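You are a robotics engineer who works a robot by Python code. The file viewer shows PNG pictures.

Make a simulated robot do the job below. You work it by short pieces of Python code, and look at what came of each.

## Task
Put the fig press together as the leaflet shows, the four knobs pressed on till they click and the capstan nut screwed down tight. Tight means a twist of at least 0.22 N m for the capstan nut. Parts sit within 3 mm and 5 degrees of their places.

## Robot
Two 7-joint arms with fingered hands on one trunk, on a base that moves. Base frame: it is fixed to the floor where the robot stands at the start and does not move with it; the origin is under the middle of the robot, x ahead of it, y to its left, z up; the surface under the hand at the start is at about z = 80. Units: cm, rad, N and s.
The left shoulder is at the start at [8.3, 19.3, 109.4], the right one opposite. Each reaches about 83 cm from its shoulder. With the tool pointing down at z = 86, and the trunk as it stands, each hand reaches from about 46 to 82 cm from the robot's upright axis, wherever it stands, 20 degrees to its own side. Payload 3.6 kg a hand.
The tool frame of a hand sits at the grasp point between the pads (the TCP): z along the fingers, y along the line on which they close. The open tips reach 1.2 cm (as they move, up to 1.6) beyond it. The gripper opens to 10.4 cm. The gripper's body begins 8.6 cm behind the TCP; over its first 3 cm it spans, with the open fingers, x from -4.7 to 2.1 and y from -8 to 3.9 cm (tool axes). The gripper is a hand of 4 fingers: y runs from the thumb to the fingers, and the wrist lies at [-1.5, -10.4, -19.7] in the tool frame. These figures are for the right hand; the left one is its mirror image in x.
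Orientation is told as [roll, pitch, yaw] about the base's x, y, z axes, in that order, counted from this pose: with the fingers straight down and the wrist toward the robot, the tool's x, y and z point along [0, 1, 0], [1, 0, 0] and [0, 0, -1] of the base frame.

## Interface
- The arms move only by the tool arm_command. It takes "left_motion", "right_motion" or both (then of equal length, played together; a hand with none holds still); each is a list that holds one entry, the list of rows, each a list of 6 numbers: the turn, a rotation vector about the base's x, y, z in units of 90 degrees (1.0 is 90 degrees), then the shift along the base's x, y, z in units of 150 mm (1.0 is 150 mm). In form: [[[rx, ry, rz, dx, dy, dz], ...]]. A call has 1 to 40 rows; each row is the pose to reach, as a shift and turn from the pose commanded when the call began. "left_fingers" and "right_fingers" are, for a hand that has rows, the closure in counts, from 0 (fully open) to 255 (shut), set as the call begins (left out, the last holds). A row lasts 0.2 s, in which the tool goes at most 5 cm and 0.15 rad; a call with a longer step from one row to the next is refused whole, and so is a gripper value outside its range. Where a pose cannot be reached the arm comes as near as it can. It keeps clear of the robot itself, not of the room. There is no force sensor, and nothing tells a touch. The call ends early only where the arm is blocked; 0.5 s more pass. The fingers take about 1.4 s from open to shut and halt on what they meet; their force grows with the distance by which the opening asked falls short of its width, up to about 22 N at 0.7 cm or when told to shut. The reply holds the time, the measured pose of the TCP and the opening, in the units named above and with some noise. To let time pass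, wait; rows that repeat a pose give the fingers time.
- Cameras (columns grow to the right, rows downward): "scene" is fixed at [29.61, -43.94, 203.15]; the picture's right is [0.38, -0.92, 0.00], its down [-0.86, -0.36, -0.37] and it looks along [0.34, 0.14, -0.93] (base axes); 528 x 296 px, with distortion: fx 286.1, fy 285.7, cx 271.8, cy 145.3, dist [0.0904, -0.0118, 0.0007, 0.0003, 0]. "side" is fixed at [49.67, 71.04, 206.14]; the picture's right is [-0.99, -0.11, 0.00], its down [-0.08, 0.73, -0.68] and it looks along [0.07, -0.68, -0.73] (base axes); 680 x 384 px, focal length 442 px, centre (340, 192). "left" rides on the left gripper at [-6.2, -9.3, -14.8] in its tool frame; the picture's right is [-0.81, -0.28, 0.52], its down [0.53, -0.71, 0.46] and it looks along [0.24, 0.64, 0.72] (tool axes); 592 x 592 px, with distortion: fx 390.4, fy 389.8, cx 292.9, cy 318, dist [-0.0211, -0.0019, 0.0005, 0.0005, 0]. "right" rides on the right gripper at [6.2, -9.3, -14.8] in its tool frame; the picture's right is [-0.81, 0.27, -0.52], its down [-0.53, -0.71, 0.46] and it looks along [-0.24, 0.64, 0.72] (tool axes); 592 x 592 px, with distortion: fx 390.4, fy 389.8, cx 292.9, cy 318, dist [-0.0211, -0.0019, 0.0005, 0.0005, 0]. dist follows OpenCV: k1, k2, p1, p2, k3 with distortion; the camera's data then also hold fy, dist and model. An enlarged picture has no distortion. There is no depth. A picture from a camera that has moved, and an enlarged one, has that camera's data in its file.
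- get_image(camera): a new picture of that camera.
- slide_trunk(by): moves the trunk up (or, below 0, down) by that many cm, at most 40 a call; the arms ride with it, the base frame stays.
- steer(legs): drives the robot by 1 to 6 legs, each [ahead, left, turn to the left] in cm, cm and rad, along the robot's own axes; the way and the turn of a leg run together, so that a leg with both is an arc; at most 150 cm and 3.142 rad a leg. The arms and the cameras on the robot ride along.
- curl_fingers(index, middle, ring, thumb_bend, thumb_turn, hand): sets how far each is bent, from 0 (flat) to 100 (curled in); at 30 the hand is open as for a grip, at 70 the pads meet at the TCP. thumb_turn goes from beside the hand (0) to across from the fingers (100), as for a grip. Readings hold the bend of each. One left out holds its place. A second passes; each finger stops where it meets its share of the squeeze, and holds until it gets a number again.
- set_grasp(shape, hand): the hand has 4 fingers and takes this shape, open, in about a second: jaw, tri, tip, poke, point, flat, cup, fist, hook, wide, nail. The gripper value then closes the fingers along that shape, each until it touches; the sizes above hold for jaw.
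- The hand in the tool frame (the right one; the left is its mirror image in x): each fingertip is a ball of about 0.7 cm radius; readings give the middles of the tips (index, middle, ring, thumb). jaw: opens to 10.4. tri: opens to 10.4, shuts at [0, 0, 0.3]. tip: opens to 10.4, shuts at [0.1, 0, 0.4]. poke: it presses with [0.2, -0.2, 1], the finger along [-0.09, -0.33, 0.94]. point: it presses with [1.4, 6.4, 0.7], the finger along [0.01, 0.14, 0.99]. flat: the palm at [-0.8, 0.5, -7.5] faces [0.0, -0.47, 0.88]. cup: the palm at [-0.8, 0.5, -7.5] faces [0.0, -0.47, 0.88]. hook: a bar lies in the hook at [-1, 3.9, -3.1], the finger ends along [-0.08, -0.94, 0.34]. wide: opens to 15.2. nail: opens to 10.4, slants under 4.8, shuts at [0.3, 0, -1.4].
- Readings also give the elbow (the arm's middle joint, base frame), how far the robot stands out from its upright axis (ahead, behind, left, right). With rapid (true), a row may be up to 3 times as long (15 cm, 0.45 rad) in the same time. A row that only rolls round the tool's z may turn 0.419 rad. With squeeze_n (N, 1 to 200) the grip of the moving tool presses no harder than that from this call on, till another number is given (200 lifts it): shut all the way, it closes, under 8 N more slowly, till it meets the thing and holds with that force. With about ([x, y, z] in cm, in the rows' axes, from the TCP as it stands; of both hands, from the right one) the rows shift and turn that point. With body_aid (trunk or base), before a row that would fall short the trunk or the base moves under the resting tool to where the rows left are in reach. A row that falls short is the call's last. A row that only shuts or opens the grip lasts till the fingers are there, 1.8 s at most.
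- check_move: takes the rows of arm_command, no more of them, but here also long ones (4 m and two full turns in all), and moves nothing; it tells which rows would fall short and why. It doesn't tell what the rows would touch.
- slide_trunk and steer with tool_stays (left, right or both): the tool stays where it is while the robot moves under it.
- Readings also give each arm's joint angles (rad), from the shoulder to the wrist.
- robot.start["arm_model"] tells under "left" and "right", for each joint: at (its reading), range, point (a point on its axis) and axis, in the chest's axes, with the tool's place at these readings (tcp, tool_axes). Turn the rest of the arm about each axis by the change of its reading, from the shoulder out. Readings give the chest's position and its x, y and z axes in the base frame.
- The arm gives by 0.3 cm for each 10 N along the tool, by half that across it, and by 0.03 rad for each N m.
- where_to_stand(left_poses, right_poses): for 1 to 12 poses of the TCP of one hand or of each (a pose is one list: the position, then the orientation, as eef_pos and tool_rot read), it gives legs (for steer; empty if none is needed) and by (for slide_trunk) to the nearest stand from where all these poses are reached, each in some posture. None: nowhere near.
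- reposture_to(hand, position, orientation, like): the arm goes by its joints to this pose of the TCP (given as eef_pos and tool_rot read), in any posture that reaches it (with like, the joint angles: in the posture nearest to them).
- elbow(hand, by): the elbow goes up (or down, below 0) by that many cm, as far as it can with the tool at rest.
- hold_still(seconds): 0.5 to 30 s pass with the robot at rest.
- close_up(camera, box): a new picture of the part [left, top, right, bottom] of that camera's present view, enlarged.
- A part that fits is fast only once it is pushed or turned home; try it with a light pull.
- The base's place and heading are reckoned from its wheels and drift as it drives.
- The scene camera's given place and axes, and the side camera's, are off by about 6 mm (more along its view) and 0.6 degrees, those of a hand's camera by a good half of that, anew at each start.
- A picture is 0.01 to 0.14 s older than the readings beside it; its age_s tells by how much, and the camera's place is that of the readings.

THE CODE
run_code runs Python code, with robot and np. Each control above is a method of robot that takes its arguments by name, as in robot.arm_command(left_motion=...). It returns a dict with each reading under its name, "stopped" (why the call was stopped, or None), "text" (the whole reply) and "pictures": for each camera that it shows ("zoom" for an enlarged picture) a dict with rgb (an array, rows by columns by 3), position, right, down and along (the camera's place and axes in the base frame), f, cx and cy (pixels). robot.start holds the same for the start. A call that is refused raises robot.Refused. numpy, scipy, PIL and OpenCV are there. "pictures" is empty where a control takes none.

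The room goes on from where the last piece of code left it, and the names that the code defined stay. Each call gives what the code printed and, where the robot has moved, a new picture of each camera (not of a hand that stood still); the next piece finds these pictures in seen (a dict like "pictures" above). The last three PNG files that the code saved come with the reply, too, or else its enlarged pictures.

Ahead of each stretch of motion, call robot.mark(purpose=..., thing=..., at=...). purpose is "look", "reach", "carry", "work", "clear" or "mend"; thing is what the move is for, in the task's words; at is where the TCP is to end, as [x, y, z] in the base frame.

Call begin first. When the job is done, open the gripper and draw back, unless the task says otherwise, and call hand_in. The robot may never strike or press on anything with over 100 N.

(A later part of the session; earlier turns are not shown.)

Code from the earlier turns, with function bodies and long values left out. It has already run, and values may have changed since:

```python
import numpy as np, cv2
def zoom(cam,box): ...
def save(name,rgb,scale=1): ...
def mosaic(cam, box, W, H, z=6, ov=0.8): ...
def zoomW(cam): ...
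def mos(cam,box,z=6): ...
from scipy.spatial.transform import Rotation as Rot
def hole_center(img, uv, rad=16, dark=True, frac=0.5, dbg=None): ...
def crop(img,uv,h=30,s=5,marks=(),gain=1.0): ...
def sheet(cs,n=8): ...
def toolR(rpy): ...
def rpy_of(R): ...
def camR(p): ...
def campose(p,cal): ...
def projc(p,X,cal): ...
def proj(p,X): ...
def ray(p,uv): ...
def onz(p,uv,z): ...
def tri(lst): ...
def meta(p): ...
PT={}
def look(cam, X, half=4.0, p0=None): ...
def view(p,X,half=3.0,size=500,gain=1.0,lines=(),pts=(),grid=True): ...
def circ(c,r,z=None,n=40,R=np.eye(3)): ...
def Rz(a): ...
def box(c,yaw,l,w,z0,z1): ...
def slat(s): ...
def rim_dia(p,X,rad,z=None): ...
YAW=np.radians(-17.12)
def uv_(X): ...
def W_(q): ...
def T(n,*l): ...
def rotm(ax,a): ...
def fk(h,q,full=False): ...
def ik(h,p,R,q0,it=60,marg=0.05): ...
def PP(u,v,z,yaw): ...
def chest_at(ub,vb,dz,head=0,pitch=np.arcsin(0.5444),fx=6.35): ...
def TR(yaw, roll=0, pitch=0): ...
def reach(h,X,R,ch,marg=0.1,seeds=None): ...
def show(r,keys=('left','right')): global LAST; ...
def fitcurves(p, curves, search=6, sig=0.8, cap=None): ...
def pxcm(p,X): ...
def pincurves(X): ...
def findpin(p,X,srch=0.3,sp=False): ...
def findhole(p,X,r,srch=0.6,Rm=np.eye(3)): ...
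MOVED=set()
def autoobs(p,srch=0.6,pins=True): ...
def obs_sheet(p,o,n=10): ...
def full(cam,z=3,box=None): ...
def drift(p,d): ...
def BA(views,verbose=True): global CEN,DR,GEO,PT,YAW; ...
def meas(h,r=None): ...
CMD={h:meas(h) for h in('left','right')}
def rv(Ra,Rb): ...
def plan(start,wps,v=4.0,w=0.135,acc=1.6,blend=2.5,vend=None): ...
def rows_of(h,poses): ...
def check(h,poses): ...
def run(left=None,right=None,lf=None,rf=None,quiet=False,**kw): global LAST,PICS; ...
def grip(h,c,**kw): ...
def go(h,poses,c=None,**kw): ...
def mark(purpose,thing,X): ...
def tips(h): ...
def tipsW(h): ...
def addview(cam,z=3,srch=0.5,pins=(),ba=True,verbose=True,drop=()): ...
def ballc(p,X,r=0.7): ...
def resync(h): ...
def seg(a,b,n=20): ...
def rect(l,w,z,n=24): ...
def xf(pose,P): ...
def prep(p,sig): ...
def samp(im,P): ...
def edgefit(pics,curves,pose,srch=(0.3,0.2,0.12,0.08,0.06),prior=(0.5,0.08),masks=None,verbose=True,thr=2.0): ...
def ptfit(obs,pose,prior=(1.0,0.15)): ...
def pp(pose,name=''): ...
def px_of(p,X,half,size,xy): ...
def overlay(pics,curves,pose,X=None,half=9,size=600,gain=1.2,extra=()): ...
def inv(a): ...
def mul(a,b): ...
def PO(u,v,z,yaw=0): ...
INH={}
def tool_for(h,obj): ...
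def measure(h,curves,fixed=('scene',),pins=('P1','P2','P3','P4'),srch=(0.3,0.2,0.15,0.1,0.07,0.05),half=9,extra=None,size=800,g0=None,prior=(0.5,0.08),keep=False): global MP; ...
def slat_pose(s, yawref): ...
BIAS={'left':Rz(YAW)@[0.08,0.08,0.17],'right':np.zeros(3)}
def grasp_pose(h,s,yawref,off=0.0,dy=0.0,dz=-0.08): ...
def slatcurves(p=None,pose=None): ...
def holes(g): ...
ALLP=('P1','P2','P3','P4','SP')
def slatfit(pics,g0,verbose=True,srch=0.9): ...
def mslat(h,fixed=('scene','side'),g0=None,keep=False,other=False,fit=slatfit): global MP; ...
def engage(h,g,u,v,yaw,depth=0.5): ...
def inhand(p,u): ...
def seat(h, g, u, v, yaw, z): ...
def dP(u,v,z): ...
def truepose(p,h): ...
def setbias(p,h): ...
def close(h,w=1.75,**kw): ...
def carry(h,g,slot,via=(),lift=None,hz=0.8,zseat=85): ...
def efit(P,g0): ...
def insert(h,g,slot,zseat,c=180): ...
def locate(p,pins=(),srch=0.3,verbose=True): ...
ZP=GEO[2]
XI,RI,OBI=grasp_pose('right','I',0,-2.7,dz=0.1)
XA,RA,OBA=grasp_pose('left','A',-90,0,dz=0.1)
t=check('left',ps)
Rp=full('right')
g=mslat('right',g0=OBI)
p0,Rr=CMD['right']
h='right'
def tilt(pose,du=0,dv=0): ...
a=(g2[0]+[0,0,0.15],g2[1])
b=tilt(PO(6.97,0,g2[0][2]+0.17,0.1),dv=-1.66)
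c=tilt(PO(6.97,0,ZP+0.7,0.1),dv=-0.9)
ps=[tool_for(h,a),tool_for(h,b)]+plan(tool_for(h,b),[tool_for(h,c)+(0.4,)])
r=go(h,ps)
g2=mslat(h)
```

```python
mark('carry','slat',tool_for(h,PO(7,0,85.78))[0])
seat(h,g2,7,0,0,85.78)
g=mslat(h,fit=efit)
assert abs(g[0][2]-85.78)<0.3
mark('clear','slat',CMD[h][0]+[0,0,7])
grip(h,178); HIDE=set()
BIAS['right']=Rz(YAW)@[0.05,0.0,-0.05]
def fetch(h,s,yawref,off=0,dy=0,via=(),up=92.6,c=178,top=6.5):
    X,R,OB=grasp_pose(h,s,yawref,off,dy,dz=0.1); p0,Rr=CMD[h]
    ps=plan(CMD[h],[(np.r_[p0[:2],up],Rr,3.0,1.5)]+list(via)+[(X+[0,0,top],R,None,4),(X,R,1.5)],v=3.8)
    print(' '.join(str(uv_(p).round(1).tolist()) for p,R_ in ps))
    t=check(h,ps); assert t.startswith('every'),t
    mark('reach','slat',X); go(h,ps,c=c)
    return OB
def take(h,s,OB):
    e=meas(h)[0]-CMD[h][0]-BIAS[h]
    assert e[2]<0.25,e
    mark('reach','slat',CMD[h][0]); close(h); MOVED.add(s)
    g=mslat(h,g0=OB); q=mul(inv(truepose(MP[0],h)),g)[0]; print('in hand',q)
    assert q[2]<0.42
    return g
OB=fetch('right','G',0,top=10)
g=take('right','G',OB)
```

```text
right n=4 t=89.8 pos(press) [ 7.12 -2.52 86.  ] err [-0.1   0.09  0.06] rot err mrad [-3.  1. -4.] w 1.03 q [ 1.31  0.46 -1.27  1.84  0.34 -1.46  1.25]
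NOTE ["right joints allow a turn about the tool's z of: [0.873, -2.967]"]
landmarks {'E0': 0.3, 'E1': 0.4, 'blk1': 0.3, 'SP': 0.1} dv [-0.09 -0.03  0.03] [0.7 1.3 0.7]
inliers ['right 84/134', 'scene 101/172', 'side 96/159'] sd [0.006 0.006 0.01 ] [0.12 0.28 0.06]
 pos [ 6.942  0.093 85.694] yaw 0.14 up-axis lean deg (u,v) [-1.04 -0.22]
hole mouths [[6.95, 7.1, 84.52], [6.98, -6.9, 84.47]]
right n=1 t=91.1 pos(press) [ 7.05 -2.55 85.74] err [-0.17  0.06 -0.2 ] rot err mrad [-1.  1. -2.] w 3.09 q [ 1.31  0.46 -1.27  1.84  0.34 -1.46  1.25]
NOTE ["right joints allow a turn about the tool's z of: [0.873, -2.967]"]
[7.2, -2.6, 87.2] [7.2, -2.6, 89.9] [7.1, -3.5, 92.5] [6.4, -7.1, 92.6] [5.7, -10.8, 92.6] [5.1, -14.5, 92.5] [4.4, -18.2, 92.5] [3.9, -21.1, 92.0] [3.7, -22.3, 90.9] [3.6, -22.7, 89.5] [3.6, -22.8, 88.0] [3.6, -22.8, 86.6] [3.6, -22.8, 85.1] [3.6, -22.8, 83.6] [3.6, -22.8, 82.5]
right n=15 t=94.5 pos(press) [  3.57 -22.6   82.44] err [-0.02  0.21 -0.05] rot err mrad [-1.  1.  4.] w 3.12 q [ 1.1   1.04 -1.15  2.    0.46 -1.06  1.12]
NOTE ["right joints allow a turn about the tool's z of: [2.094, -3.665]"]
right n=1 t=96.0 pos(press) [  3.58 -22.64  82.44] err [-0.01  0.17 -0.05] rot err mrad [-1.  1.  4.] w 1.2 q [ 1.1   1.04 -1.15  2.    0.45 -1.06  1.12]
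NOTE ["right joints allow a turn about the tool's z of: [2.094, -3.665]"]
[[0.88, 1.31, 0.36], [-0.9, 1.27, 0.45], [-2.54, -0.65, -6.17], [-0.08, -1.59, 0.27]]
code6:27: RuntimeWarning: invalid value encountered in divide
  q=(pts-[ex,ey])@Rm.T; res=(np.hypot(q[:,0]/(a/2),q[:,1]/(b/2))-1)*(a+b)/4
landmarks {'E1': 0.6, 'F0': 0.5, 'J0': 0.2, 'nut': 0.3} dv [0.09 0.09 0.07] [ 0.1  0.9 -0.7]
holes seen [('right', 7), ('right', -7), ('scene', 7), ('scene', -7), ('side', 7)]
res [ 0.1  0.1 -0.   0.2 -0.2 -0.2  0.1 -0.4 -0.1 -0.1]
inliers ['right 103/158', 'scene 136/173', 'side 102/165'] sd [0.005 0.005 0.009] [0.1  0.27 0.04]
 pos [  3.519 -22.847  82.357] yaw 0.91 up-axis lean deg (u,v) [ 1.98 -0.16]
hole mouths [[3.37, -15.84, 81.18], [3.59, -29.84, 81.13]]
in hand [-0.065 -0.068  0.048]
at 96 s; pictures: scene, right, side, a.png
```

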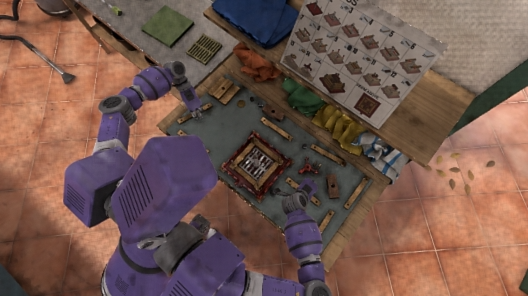

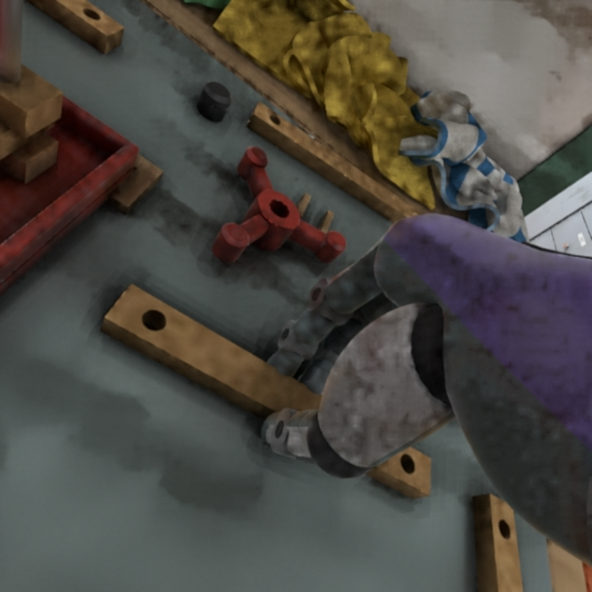

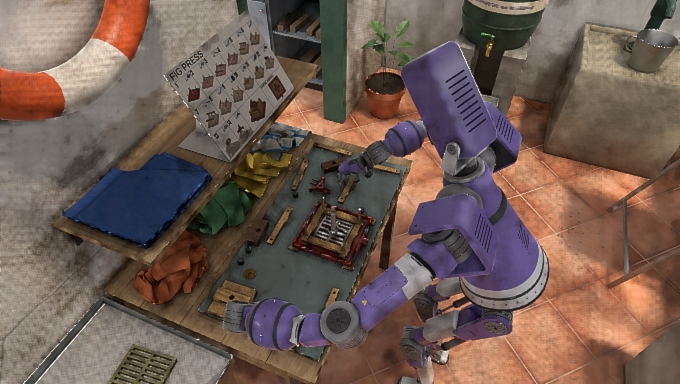

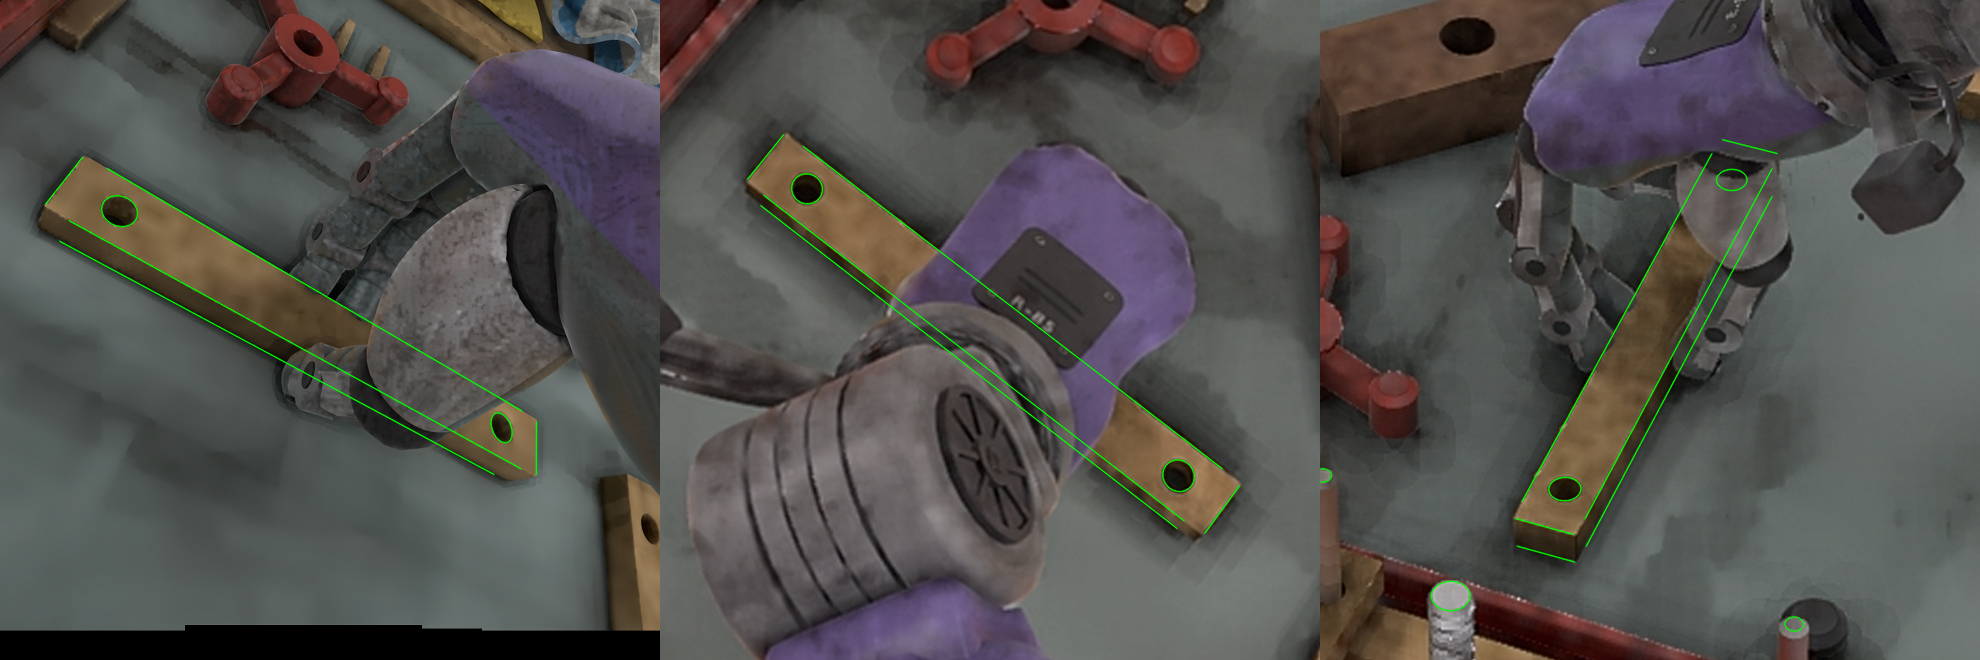

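```python
HIDE={'P3','P4'}
r=carry('right',g,(-7,0,0),lift=(W_([3,-22.6,93.2]),CMD['right'][1],None,7),via=[(W_([-3.9,-12.5,93.2]),TR(-1),None,6)],hz=0.7,zseat=85.7)
if r is not None:
    g2=mslat('right')
    H=holes(g2)
    if np.abs(H[:,0]+7).max()<0.8:
        g2,ok=insert('right',g2,(-7,0,0),85.82); print(ok)
```

```text
[3.4, -22.8, 83.6] [3.3, -22.8, 86.5] [2.7, -22.2, 90.1] [1.2, -20.1, 92.6] [-0.9, -17.1, 93.1] [-2.7, -13.9, 93.1] [-4.2, -10.5, 93.1] [-5.3, -7.0, 93.1] [-6.2, -3.4, 93.1] [-6.8, -0.7, 93.0] [-7.0, 0.0, 92.3]
right n=11 t=98.6 pos(press) [-6.88  0.15 92.42] err [ 0.06  0.11 -0.06] rot err mrad [-1.  1.  4.] w 1.19 q [ 1.29  0.38 -1.35  2.34  0.3  -2.01  1.5 ]
NOTE ["right joints allow a turn about the tool's z of: [0.0, -4.712]"]
[[0.88, 1.31, 0.36], [-0.9, 1.27, 0.45], [-2.56, -0.48, -6.61], [-0.1, -1.59, 0.29]]
landmarks {'E0': 0.2, 'E1': 0.6, 'blk1': 0.1, 'P1': 0.4} dv [-0.03  0.05  0.03] [ 0.5  1.1 -0.9]
holes seen [('right', 7), ('right', -7), ('scene', 7), ('scene', -7), ('side', 7)]
res [-0.3 -0.5  0.1 -0.6  0.6  0.2  0.1  1.5  0.5  0.3]
inliers ['right 98/155', 'scene 108/165', 'side 105/158'] sd [0.004 0.005 0.008] [0.1  0.27 0.04]
 pos [-6.945  0.031 92.295] yaw 0.20 up-axis lean deg (u,v) [-0.39  0.37]
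hole mouths [[-6.96, 7.02, 91.05], [-6.91, -6.98, 91.14]]
right n=3 t=99.6 pos(press) [-6.86  0.   91.27] err [ 0.13 -0.01 -0.01] rot err mrad [ 2.  4. -0.] w 1.2 q [ 1.26  0.4  -1.36  2.33  0.27 -1.97  1.51]
NOTE ["right joints allow a turn about the tool's z of: [0.0, -4.712]"]
landmarks {'E0': 0.2, 'E1': 0.3, 'blk1': 0.4, 'P1': 0.5} dv [ 0.    0.07 -0.02] [ 1.5  0.3 -0. ]
holes seen [('right', 7), ('right', -7), ('scene', 7), ('scene', -7), ('side', 7)]
res [-0.9 -0.1  0.2  0.1  0.2 -0.2  1.   0.6 -0.1 -0.3]
inliers ['right 111/154', 'scene 114/168', 'side 104/165'] sd [0.004 0.005 0.008] [0.1  0.27 0.04]
 pos [-7.051 -0.089 91.082] yaw 0.00 up-axis lean deg (u,v) [0.64 0.23]
hole mouths [[-7.06, 6.91, 89.85], [-7.06, -7.09, 89.91]]
right n=4 t=100.8 pos(press) [-6.84  0.14 85.98] err [ 0.1   0.05 -0.04] rot err mrad [-4.  2.  1.] w 1.2 q [ 1.2   0.43 -1.47  2.23  0.15 -1.83  1.54]
NOTE ["right joints allow a turn about the tool's z of: [0.175, -4.712]"]
landmarks {'E0': 0.1, 'E1': 0.5, 'blk1': 0.4, 'P1': 0.4} dv [-0.    0.11 -0.02] [0.3 1.1 0.6]
inliers ['right 70/134', 'scene 74/152', 'side 93/154'] sd [0.005 0.007 0.009] [0.11 0.29 0.04]
 pos [-6.972  0.047 85.854] yaw -0.32 up-axis lean deg (u,v) [-1.29  0.12]
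hole mouths [[-6.91, 7.04, 84.64], [-6.98, -6.96, 84.67]]
right n=1 t=102.3 pos(press) [-6.85  0.14 85.98] err [ 0.09  0.04 -0.04] rot err mrad [-4.  2.  1.] w 2.87 q [ 1.2   0.43 -1.47  2.23  0.15 -1.83  1.54]
NOTE ["right joints allow a turn about the tool's z of: [0.175, -4.712]"]
True
at 102 s; pictures: scene, right, side, a.png
```

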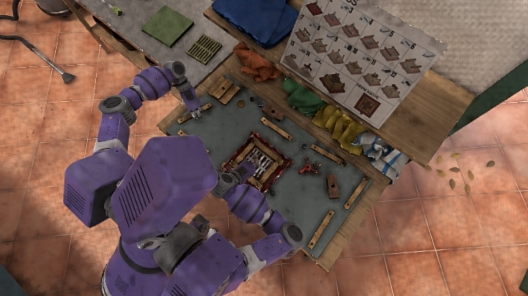

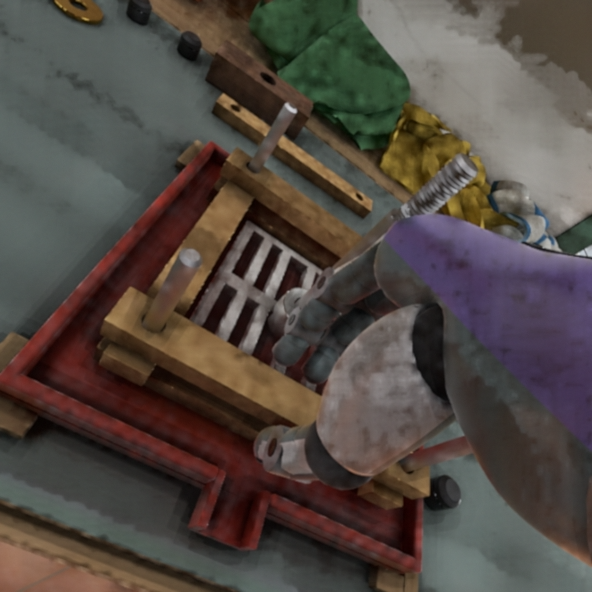

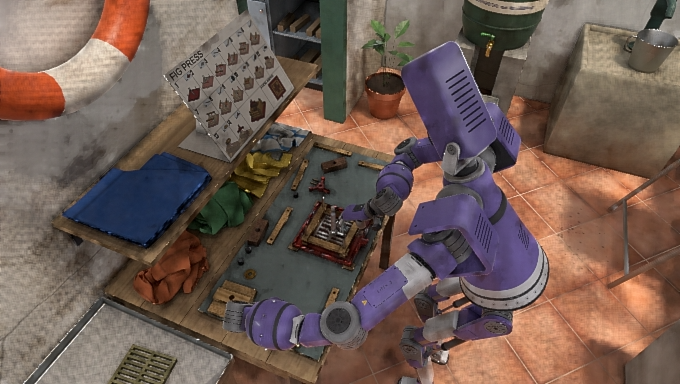

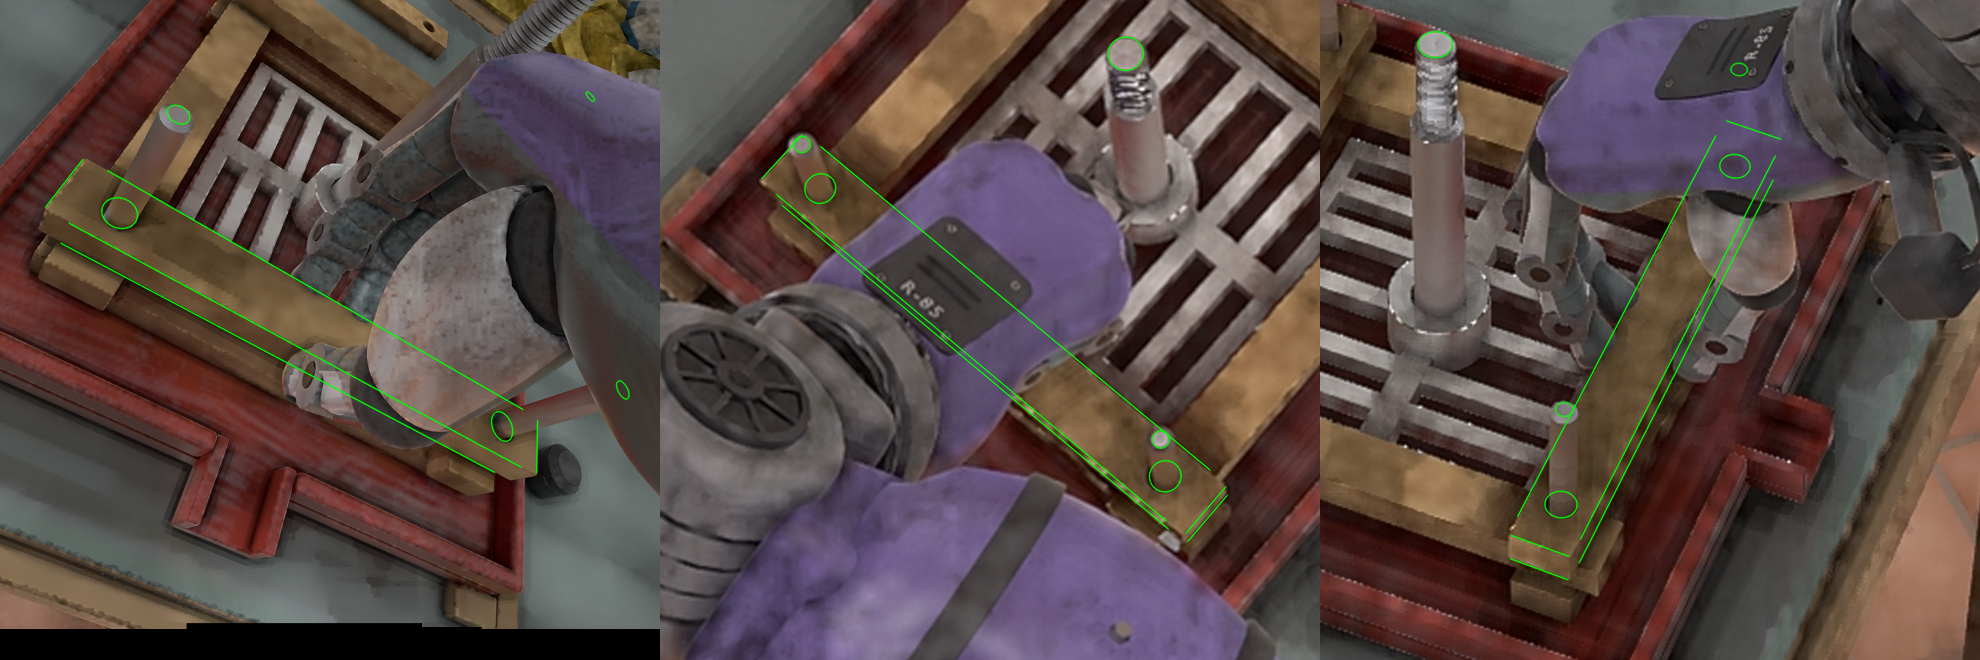

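```python
HIDE=set()
BIAS['right']=Rz(YAW)@[0.05,0.05,-0.08]
OB=fetch('right','J',90,via=[(W_([-4,-16,92.8]),TR(35),None,6)],top=8)
def pincheck(cams=('scene','side')):
    Z={c:look(c,W_([0,0,90]),10) for c in cams}; out={}
    for k in ALLP:
        l=[(Z[c],findpin(Z[c],PT[k],0.3,sp=k=='SP')) for c in cams]; l=[x for x in l if x[1] is not None]
        out[k]=l; print(k,[(p['cam'],(uv_(onz(p,u,PT[k][2]))-uv_(PT[k]))[:2].round(2).tolist()) for p,u in l])
    return out
_=pincheck()
g=take('right','J',OB)
```

```text
[-6.9, 0.1, 87.3] [-6.9, 0.1, 89.9] [-6.8, -0.7, 92.5] [-6.2, -3.8, 92.6] [-5.6, -7.1, 92.7] [-5.0, -10.3, 92.7] [-4.5, -13.5, 92.7] [-4.2, -16.6, 92.6] [-4.0, -19.5, 92.4] [-4.0, -22.2, 92.1] [-4.0, -25.0, 91.9] [-3.9, -27.7, 91.6] [-3.9, -30.5, 91.3] [-3.9, -33.2, 91.0] [-3.9, -35.7, 90.5] [-3.9, -37.0, 89.3] [-3.9, -37.5, 88.0] [-3.9, -37.6, 86.5] [-3.9, -37.6, 85.1] [-3.9, -37.6, 83.6] [-3.9, -37.6, 82.5]
right n=21 t=107.0 pos(press) [ -3.97 -37.71  82.41] err [-0.07 -0.09 -0.11] rot err mrad [-0.  1. -1.] w 2.94 q [ 1.25  1.24 -1.23  1.35  2.11 -1.24 -1.79]
NOTE ["right joints allow a turn about the tool's z of: [1.047, -1.745]"]
P1 [('side', [0.01, -0.0])]
P2 [('scene', [0.01, 0.01]), ('side', [-0.0, 0.01])]
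P3 [('scene', [0.01, 0.0]), ('side', [0.02, 0.01])]
P4 [('side', [-0.0, -0.01])]
SP [('scene', [0.0, -0.04]), ('side', [0.02, -0.03])]
right n=1 t=107.7 pos(press) [ -3.87 -37.49  82.56] err [0.03 0.13 0.04] rot err mrad [ 2.  1. -1.] w 1.16 q [ 1.25  1.24 -1.23  1.36  2.11 -1.24 -1.79]
NOTE ["right joints allow a turn about the tool's z of: [1.047, -1.745]"]
[[1.0, 1.35, 0.48], [-0.91, 1.49, 0.5], [-2.53, -0.71, -5.59], [0.0, -1.87, 0.38]]
landmarks {'B0': 0.1, 'B1': 0.2, 'E0': 0.1, 'blk1': 0.2, 'P1': 10.7, 'P2': 0.4, 'P3': 0.5, 'P4': 0.2} dv [-0.05 -0.09  0.01] [ 0.3  0.2 -0.7]
holes seen [('right', 7), ('right', -7), ('scene', 7), ('scene', -7), ('side', 7), ('side', -7)]
res [-0.5 -0.3 -0.5 -0.3  0.1  0.   0.6 -0.5 -0.6 -0.  -0.6 -0.5]
inliers ['right 103/146', 'scene 114/148', 'side 136/182'] sd [0.005 0.003 0.005] [0.26 0.08 0.03]
 pos [ -3.829 -37.66   82.325] yaw 93.97 up-axis lean deg (u,v) [-0.06  1.47]
hole mouths [[-10.81, -38.18, 81.13], [3.16, -37.21, 81.12]]
in hand [-0.115 -0.244  0.245]
at 108 s; pictures: scene, right, side, a.png
```

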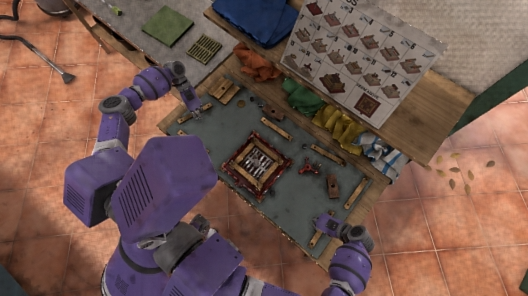

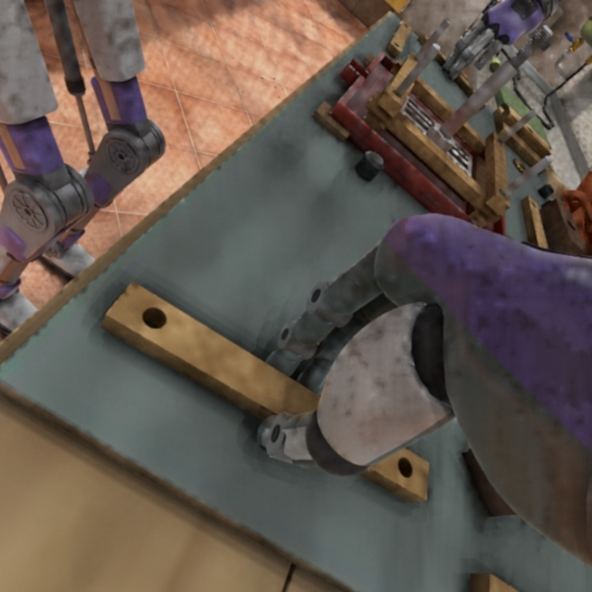

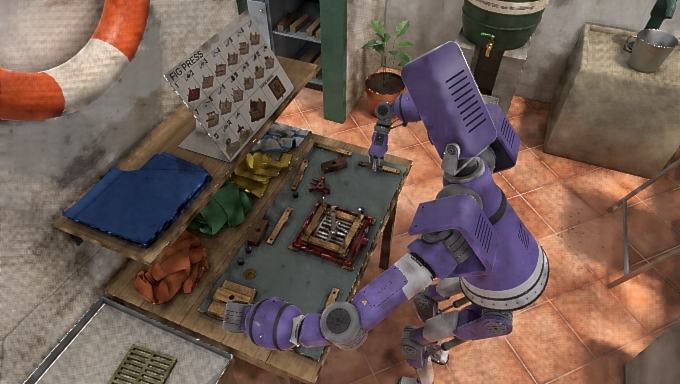

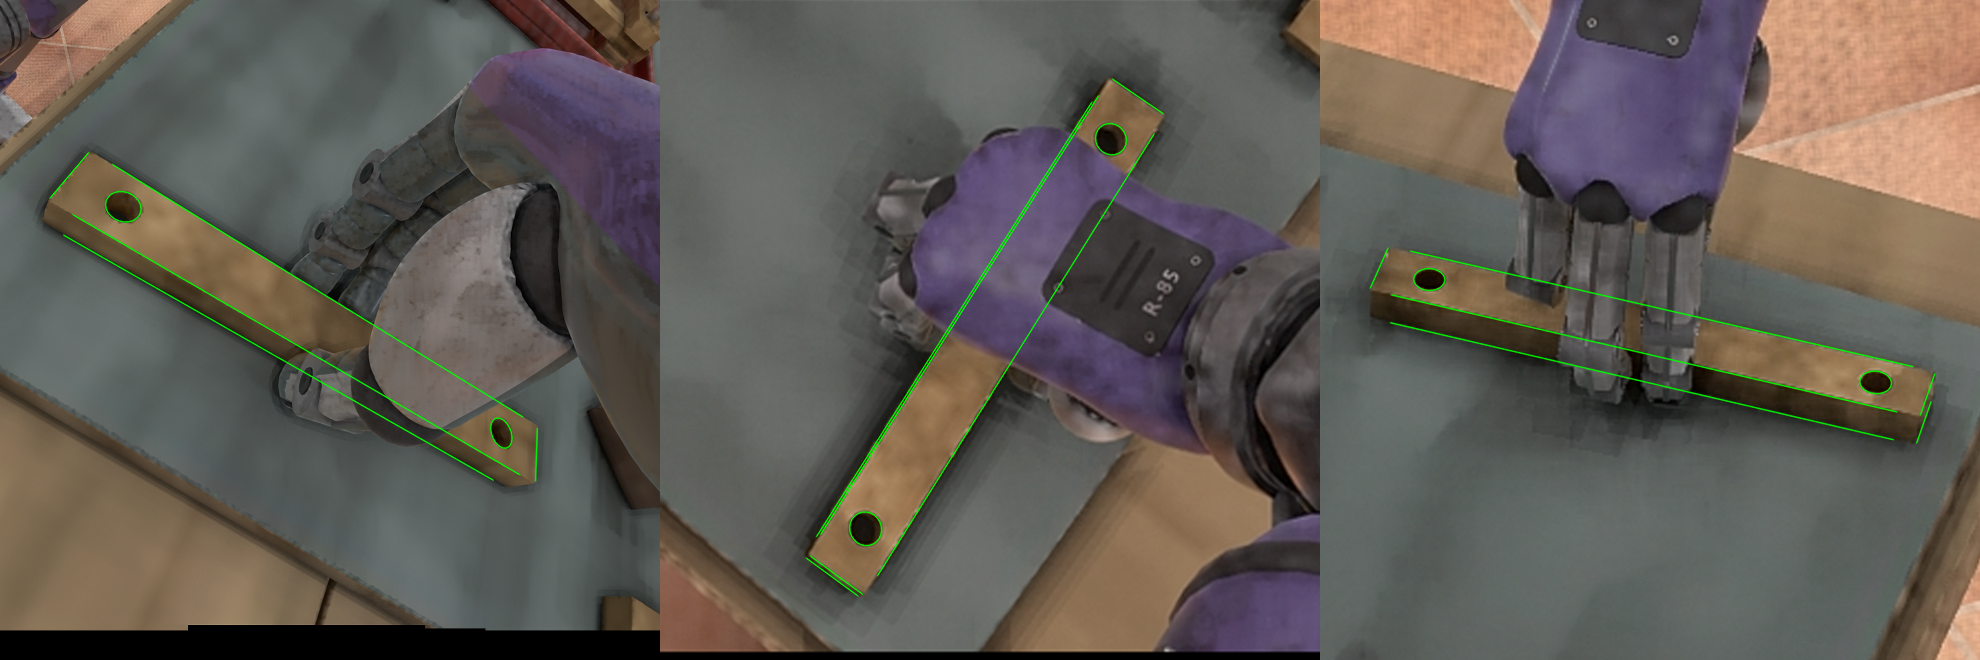

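```python
HIDE={'P2','P4'}
r=carry('right',g,(0,-7,90),hz=0.7,zseat=86.95)
if r is not None:
    g2=mslat('right')
    H=holes(g2)
    if np.abs(H[:,1]+7).max()<0.9:
        g2,ok=insert('right',g2,(0,-7,90),87.0); print(ok)
```

```text
[-3.8, -37.7, 83.5] [-3.8, -37.7, 86.2] [-3.8, -37.1, 89.7] [-3.5, -34.8, 92.2] [-3.0, -31.4, 93.0] [-2.6, -27.8, 93.0] [-2.2, -24.3, 93.0] [-1.7, -20.8, 93.0] [-1.3, -17.3, 93.0] [-0.8, -13.7, 93.0] [-0.4, -10.2, 93.0] [-0.1, -7.7, 93.0] [0.0, -7.0, 92.3]
right n=13 t=110.7 pos(press) [ 0.11 -7.   92.41] err [ 0.18 -0.04 -0.13] rot err mrad [-7. -0. -0.] w 1.06 q [ 1.55  0.82 -1.3   1.84  1.68 -1.05 -0.7 ]
NOTE ["right joints allow a turn about the tool's z of: [3.142, -2.618]"]
[[0.9, 1.23, 0.45], [-0.86, 1.38, 0.46], [-2.62, -0.43, -6.61], [0.01, -1.6, 0.31]]
landmarks {'A0': 0.0, 'A1': 0.1, 'B0': 0.2, 'B1': 0.0, 'E1': 0.1, 'P3': 0.2} dv [-0.08 -0.05  0.03] [ 0.6 -0.2  1. ]
holes seen [('right', 7), ('right', -7), ('scene', 7), ('side', 7), ('side', -7)]
res [-0.3 -0.1  0.2  0.3 -0.6  0.2  0.2 -0.1 -0.9  0.2]
inliers ['right 92/153', 'scene 109/171', 'side 124/182'] sd [0.004 0.003 0.005] [0.28 0.09 0.03]
 pos [ 0.122 -7.072 92.391] yaw 92.16 up-axis lean deg (u,v) [-0.92 -0.93]
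hole mouths [[-6.85, -7.32, 91.07], [7.14, -6.79, 91.31]]
right n=4 t=111.9 pos(press) [-0.07 -6.88 91.15] err [ 0.12  0.   -0.09] rot err mrad [-1. -3.  2.] w 1.05 q [ 1.53  0.81 -1.31  1.83  1.64 -1.03 -0.66]
NOTE ["right joints allow a turn about the tool's z of: [2.967, -2.618]"]
landmarks {'A0': 0.1, 'A1': 0.1, 'B0': 0.1, 'B1': 0.1, 'E1': 0.1, 'plate': 0.3, 'P3': 0.3} dv [-0.08 -0.08 -0.01] [1.8 1.2 0.2]
holes seen [('right', 7), ('right', -7), ('scene', 7), ('side', 7), ('side', -7)]
res [-0.4 -0.2 -0.1  0.1  0.1 -0.3  0.1  0.1 -0.7 -0.2]
inliers ['right 101/157', 'scene 94/170', 'side 133/180'] sd [0.005 0.003 0.005] [0.26 0.09 0.03]
 pos [-0.003 -6.973 90.997] yaw 89.40 up-axis lean deg (u,v) [-0.53 -0.6 ]
hole mouths [[-6.99, -6.89, 89.73], [7.01, -7.03, 89.86]]
right n=3 t=112.9 pos(press) [-0.08 -6.94 87.01] err [ 0.1  -0.04 -0.24] rot err mrad [ 0. -0.  1.] w 1.05 q [ 1.46  0.78 -1.34  1.77  1.61 -0.99 -0.73]
NOTE ["right joints allow a turn about the tool's z of: [2.094, -2.618]"]
landmarks {'A0': 0.2, 'A1': 0.2, 'B0': 0.3, 'B1': 0.0, 'plate': 0.0, 'P3': 0.5} dv [-0.15 -0.05 -0.06] [0.5 1.5 1.4]
inliers ['right 67/138', 'scene 94/167', 'side 115/172'] sd [0.005 0.003 0.005] [0.28 0.1  0.03]
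 pos [-0.03  -7.041 86.97 ] yaw 89.87 up-axis lean deg (u,v) [-0.    0.26]
hole mouths [[-7.03, -7.03, 85.77], [6.97, -7.06, 85.77]]
right n=1 t=114.4 pos(press) [-0.08 -7.   87.02] err [ 0.1  -0.09 -0.23] rot err mrad [ 2. -0.  0.] w 3.13 q [ 1.46  0.78 -1.34  1.77  1.61 -1.   -0.73]
NOTE ["right joints allow a turn about the tool's z of: [2.094, -2.618]"]
True
at 114 s; pictures: scene, right, side, a.png
```

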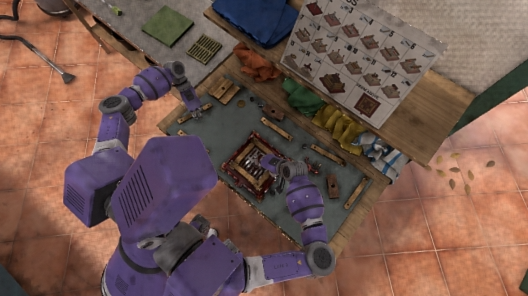

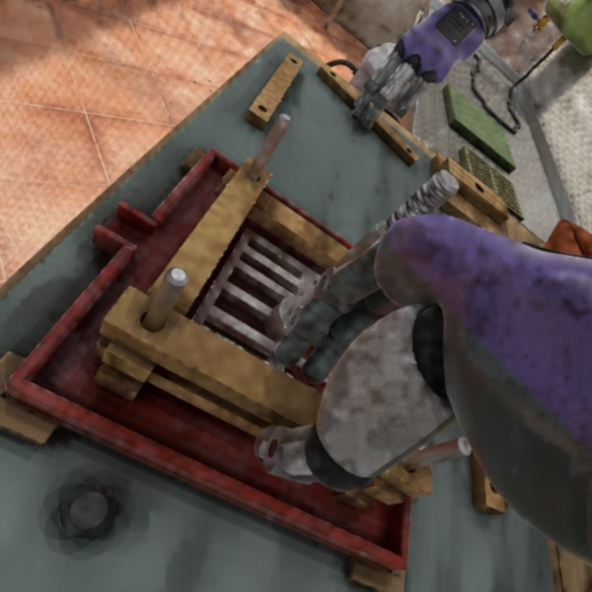

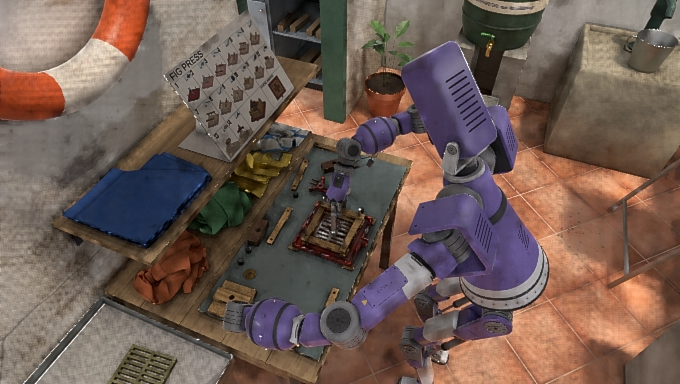

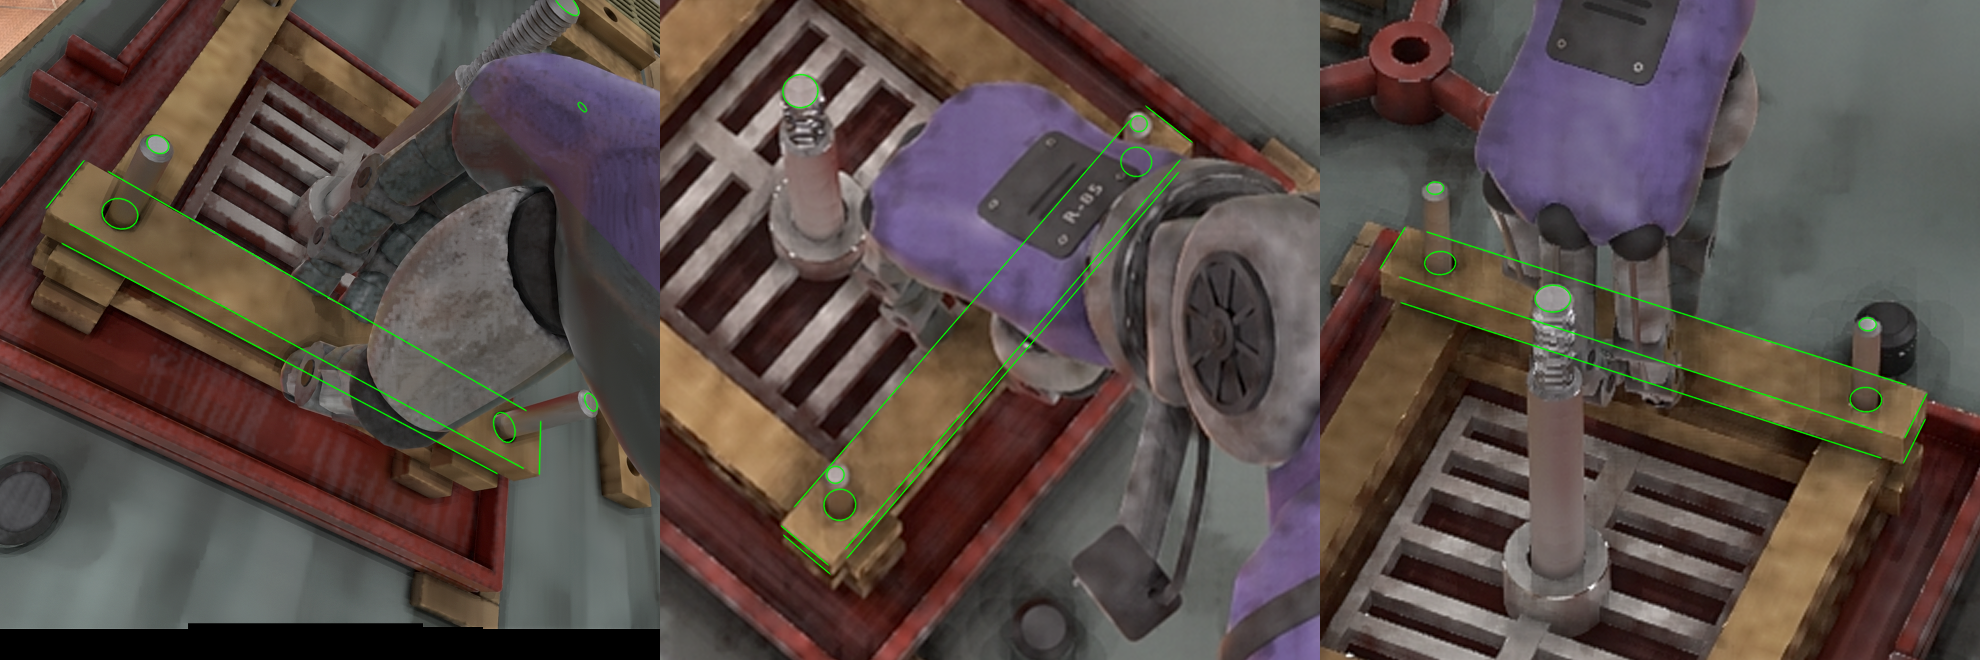

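```python
HIDE=set()
for yr,off in((-90,0),(-90,-1.5),(-90,-2.7),(90,2.0)):
    X,R,OB=grasp_pose('right','L',yr,off,dz=0.1); p0,Rr=CMD['right']
    ps=plan(CMD['right'],[(np.r_[p0[:2],91],Rr,3.0,1.5),(W_([4,-22,92]),TR(20 if yr<0 else 90),None,6),(X+[0,0,8],R,None,4),(X,R,1.5)],v=3.8)
    print(yr,off,len(ps),check('right',ps))
```

```text
-90 0 30 every row is in reach
right fingertips at the last pose, as now bent (base frame): [[67.5, -70.3, 82.0], [66.0, -69.8, 82.0], [65.2, -66.5, 88.0], [68.0, -65.7, 82.1]]
-90 -1.5 30 every row is in reach
right fingertips at the last pose, as now bent (base frame): [[66.1, -69.8, 82.0], [64.5, -69.4, 82.0], [63.7, -66.1, 88.0], [66.6, -65.3, 82.1]]
-90 -2.7 30 every row is in reach
right fingertips at the last pose, as now bent (base frame): [[64.9, -69.5, 82.0], [63.4, -69.0, 82.0], [62.6, -65.8, 88.0], [65.4, -64.9, 82.1]]
90 2.0 18 right hand would fall short: row 11, 12, 13, 14, 15, 16, 17, 18 (row 11: the arm is stretched; short by 0.7 cm and 0.0 rad; the last pose is in reach with the trunk moved by -25.0 cm; with body_aid the robot looks for a place from which the rows are in reach)
right fingertips at the last pose, as now bent (base frame): [[65.3, -65.0, 82.0], [66.9, -65.5, 82.0], [67.7, -68.7, 88.0], [64.8, -69.5, 82.1]]
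at 114 s; pictures: scene, side
```

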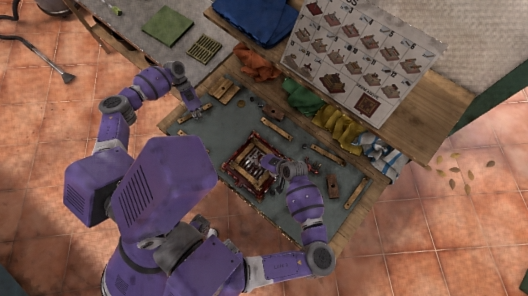

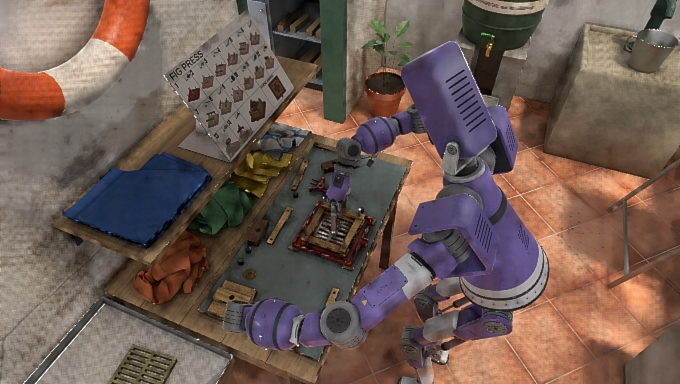

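```python
BIAS['right']=Rz(YAW)@[0.05,0.03,-0.1]
OBL=fetch('right','L',-90,via=[(W_([4,-22,92]),TR(20),None,6)],up=91.8,top=8)
Lp=full('left'); o=locate(Lp,ALLP); setbias(Lp,'left')
g=take('left','A',OBA)
HIDE={'P1','P3'}
r=carry('left',g,(0,7,-90),hz=0.7,zseat=86.95)
if r is not None:
    g2=mslat('left')
    H=holes(g2)
    if np.abs(H[:,1]-7).max()<0.9:
        g2,ok=insert('left',g2,(0,7,-90),87.0); print(ok)
```

```text
[-0.2, -6.9, 88.5] [-0.2, -7.0, 91.1] [0.3, -8.5, 91.8] [0.7, -10.1, 91.8] [1.2, -11.8, 91.9] [1.6, -13.5, 91.9] [2.1, -15.1, 91.9] [2.6, -16.8, 91.9] [3.0, -18.4, 92.0] [3.5, -20.1, 92.0] [4.1, -21.6, 92.0] [4.9, -23.1, 91.9] [5.8, -24.4, 91.8] [6.7, -25.6, 91.7] [7.7, -26.9, 91.6] [8.6, -28.2, 91.5] [9.6, -29.4, 91.4] [10.6, -30.7, 91.3] [11.5, -32.0, 91.2] [12.5, -33.2, 91.1] [13.4, -34.5, 91.0] [14.4, -35.8, 90.9] [15.3, -37.0, 90.8] [16.3, -38.3, 90.7] [17.2, -39.5, 90.5] [17.7, -40.2, 89.4] [17.9, -40.4, 88.0] [17.9, -40.5, 86.5] [17.9, -40.5, 85.1] [17.9, -40.5, 83.6] [17.9, -40.5, 82.5]
right n=31 t=121.1 pos(press) [ 18.03 -40.34  82.52] err [ 0.1   0.14 -0.02] rot err mrad [-1.  2.  5.] w 3.15 q [ 1.52  0.44 -1.11  0.59  0.48 -1.46  1.77]
NOTE ["right joints allow a turn about the tool's z of: [0.0, -1.571]"]
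landmarks {'A1': 0.2, 'B0': 0.4, 'B1': 0.5, 'P1': 0.4, 'P2': 0.4, 'P3': 1.0, 'P4': 0.9} dv [ 0.05 -0.12 -0.04] [-0.6  1.5 -0.8]
bias left [-0.03  0.1   0.37] [ 2.  2. -4.]
left n=1 t=121.8 pos(press) [ 0.86 38.57 82.58] err [0.11 0.1  0.34] rot err mrad [ 0.  1. -3.] w 1.61 q [ 1.31  0.97 -1.05  0.97  1.9  -1.58 -2.  ]
NOTE ["left joints allow a turn about the tool's z of: [1.222, -1.222]"]
[[-0.85, 1.48, 0.37], [0.94, 1.48, 0.49], [2.48, -0.72, -5.62], [0.03, -1.83, 0.23]]
landmarks {'B0': 0.2, 'B1': 0.3, 'P1': 0.2, 'P2': 7.3, 'P3': 0.7, 'P4': 0.6} dv [ 0.05 -0.11 -0.04] [-0.8  1.7 -1.2]
holes seen [('left', 7), ('left', -7), ('scene', 7), ('scene', -7)]
res [ 0.   0.   0.1 -0.   0.7 -0.4 -0.5  0.3]
inliers ['left 105/154', 'scene 127/178', 'side 42/72'] sd [0.004 0.004 0.006] [0.25 0.17 0.03]
 pos [ 0.852 38.622 82.332] yaw -106.91 up-axis lean deg (u,v) [0.32 0.73]
hole mouths [[7.54, 36.57, 81.12], [-5.85, 40.64, 81.14]]
in hand [ 0.11  -0.067  0.284]
[0.9, 38.6, 83.6] [0.9, 38.6, 86.3] [0.8, 38.0, 89.9] [0.8, 35.5, 92.3] [0.7, 32.0, 93.0] [0.6, 28.4, 93.0] [0.5, 24.8, 93.0] [0.4, 21.2, 93.0] [0.3, 17.6, 93.0] [0.2, 14.0, 93.0] [0.1, 10.4, 93.0] [0.0, 7.7, 93.0] [-0.0, 7.0, 92.3]
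left n=13 t=124.8 pos(press) [ 0.01  6.7  92.58] err [ 0.06 -0.13  0.33] rot err mrad [ 0.  3. -1.] w 1.11 q [ 1.46  0.78 -1.17  1.84  1.59 -1.16 -0.65]
NOTE ["left joints allow a turn about the tool's z of: [2.618, -1.92]"]
[[-0.97, 1.26, 0.35], [0.72, 1.35, 0.38], [2.51, -0.32, -6.61], [-0.16, -1.61, 0.33]]
landmarks {'L1': 0.2, 'P4': 0.1} dv [ 0.02  0.05 -0.  ] [-0.6 -0.6 -0.2]
holes seen [('left', 7), ('left', -7), ('scene', -7), ('side', -7)]
res [ 0.   0.   0.3  0.8  0.2 -0.1  0.7 -1.2]
inliers ['left 94/156', 'scene 86/166', 'side 78/135'] sd [0.005 0.005 0.007] [0.28 0.11 0.04]
 pos [-0.097  6.895 92.426] yaw -90.89 up-axis lean deg (u,v) [-0.44 -2.38]
hole mouths [[6.91, 6.83, 91.28], [-7.09, 7.06, 91.18]]
left n=5 t=126.2 pos(press) [ 0.04  6.94 91.19] err [-0.01  0.01  0.27] rot err mrad [-2.  4. -3.] w 1.11 q [ 1.42  0.79 -1.16  1.82  1.61 -1.11 -0.7 ]
NOTE ["left joints allow a turn about the tool's z of: [2.618, -3.142]"]
landmarks {'L1': 0.4, 'P4': 0.3} dv [-0.   -0.05 -0.05] [-0.8 -0.6 -1.2]
holes seen [('left', 7), ('left', -7), ('scene', 7), ('scene', -7), ('side', -7)]
res [-1.   1.5  0.8 -0.1  2.3  1.7 -0.1  0.1  0.6 -0.4]
inliers ['left 81/155', 'scene 109/169', 'side 88/142'] sd [0.005 0.005 0.007] [0.28 0.11 0.05]
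 pos [-0.071  7.063 91.094] yaw -90.00 up-axis lean deg (u,v) [-2.86 -0.6 ]
hole mouths [[6.98, 7.07, 90.25], [-7.0, 7.08, 89.55]]
NOT ENGAGED [0.075 0.079]
False
at 126 s; pictures: scene, right, left, side, a.png
```

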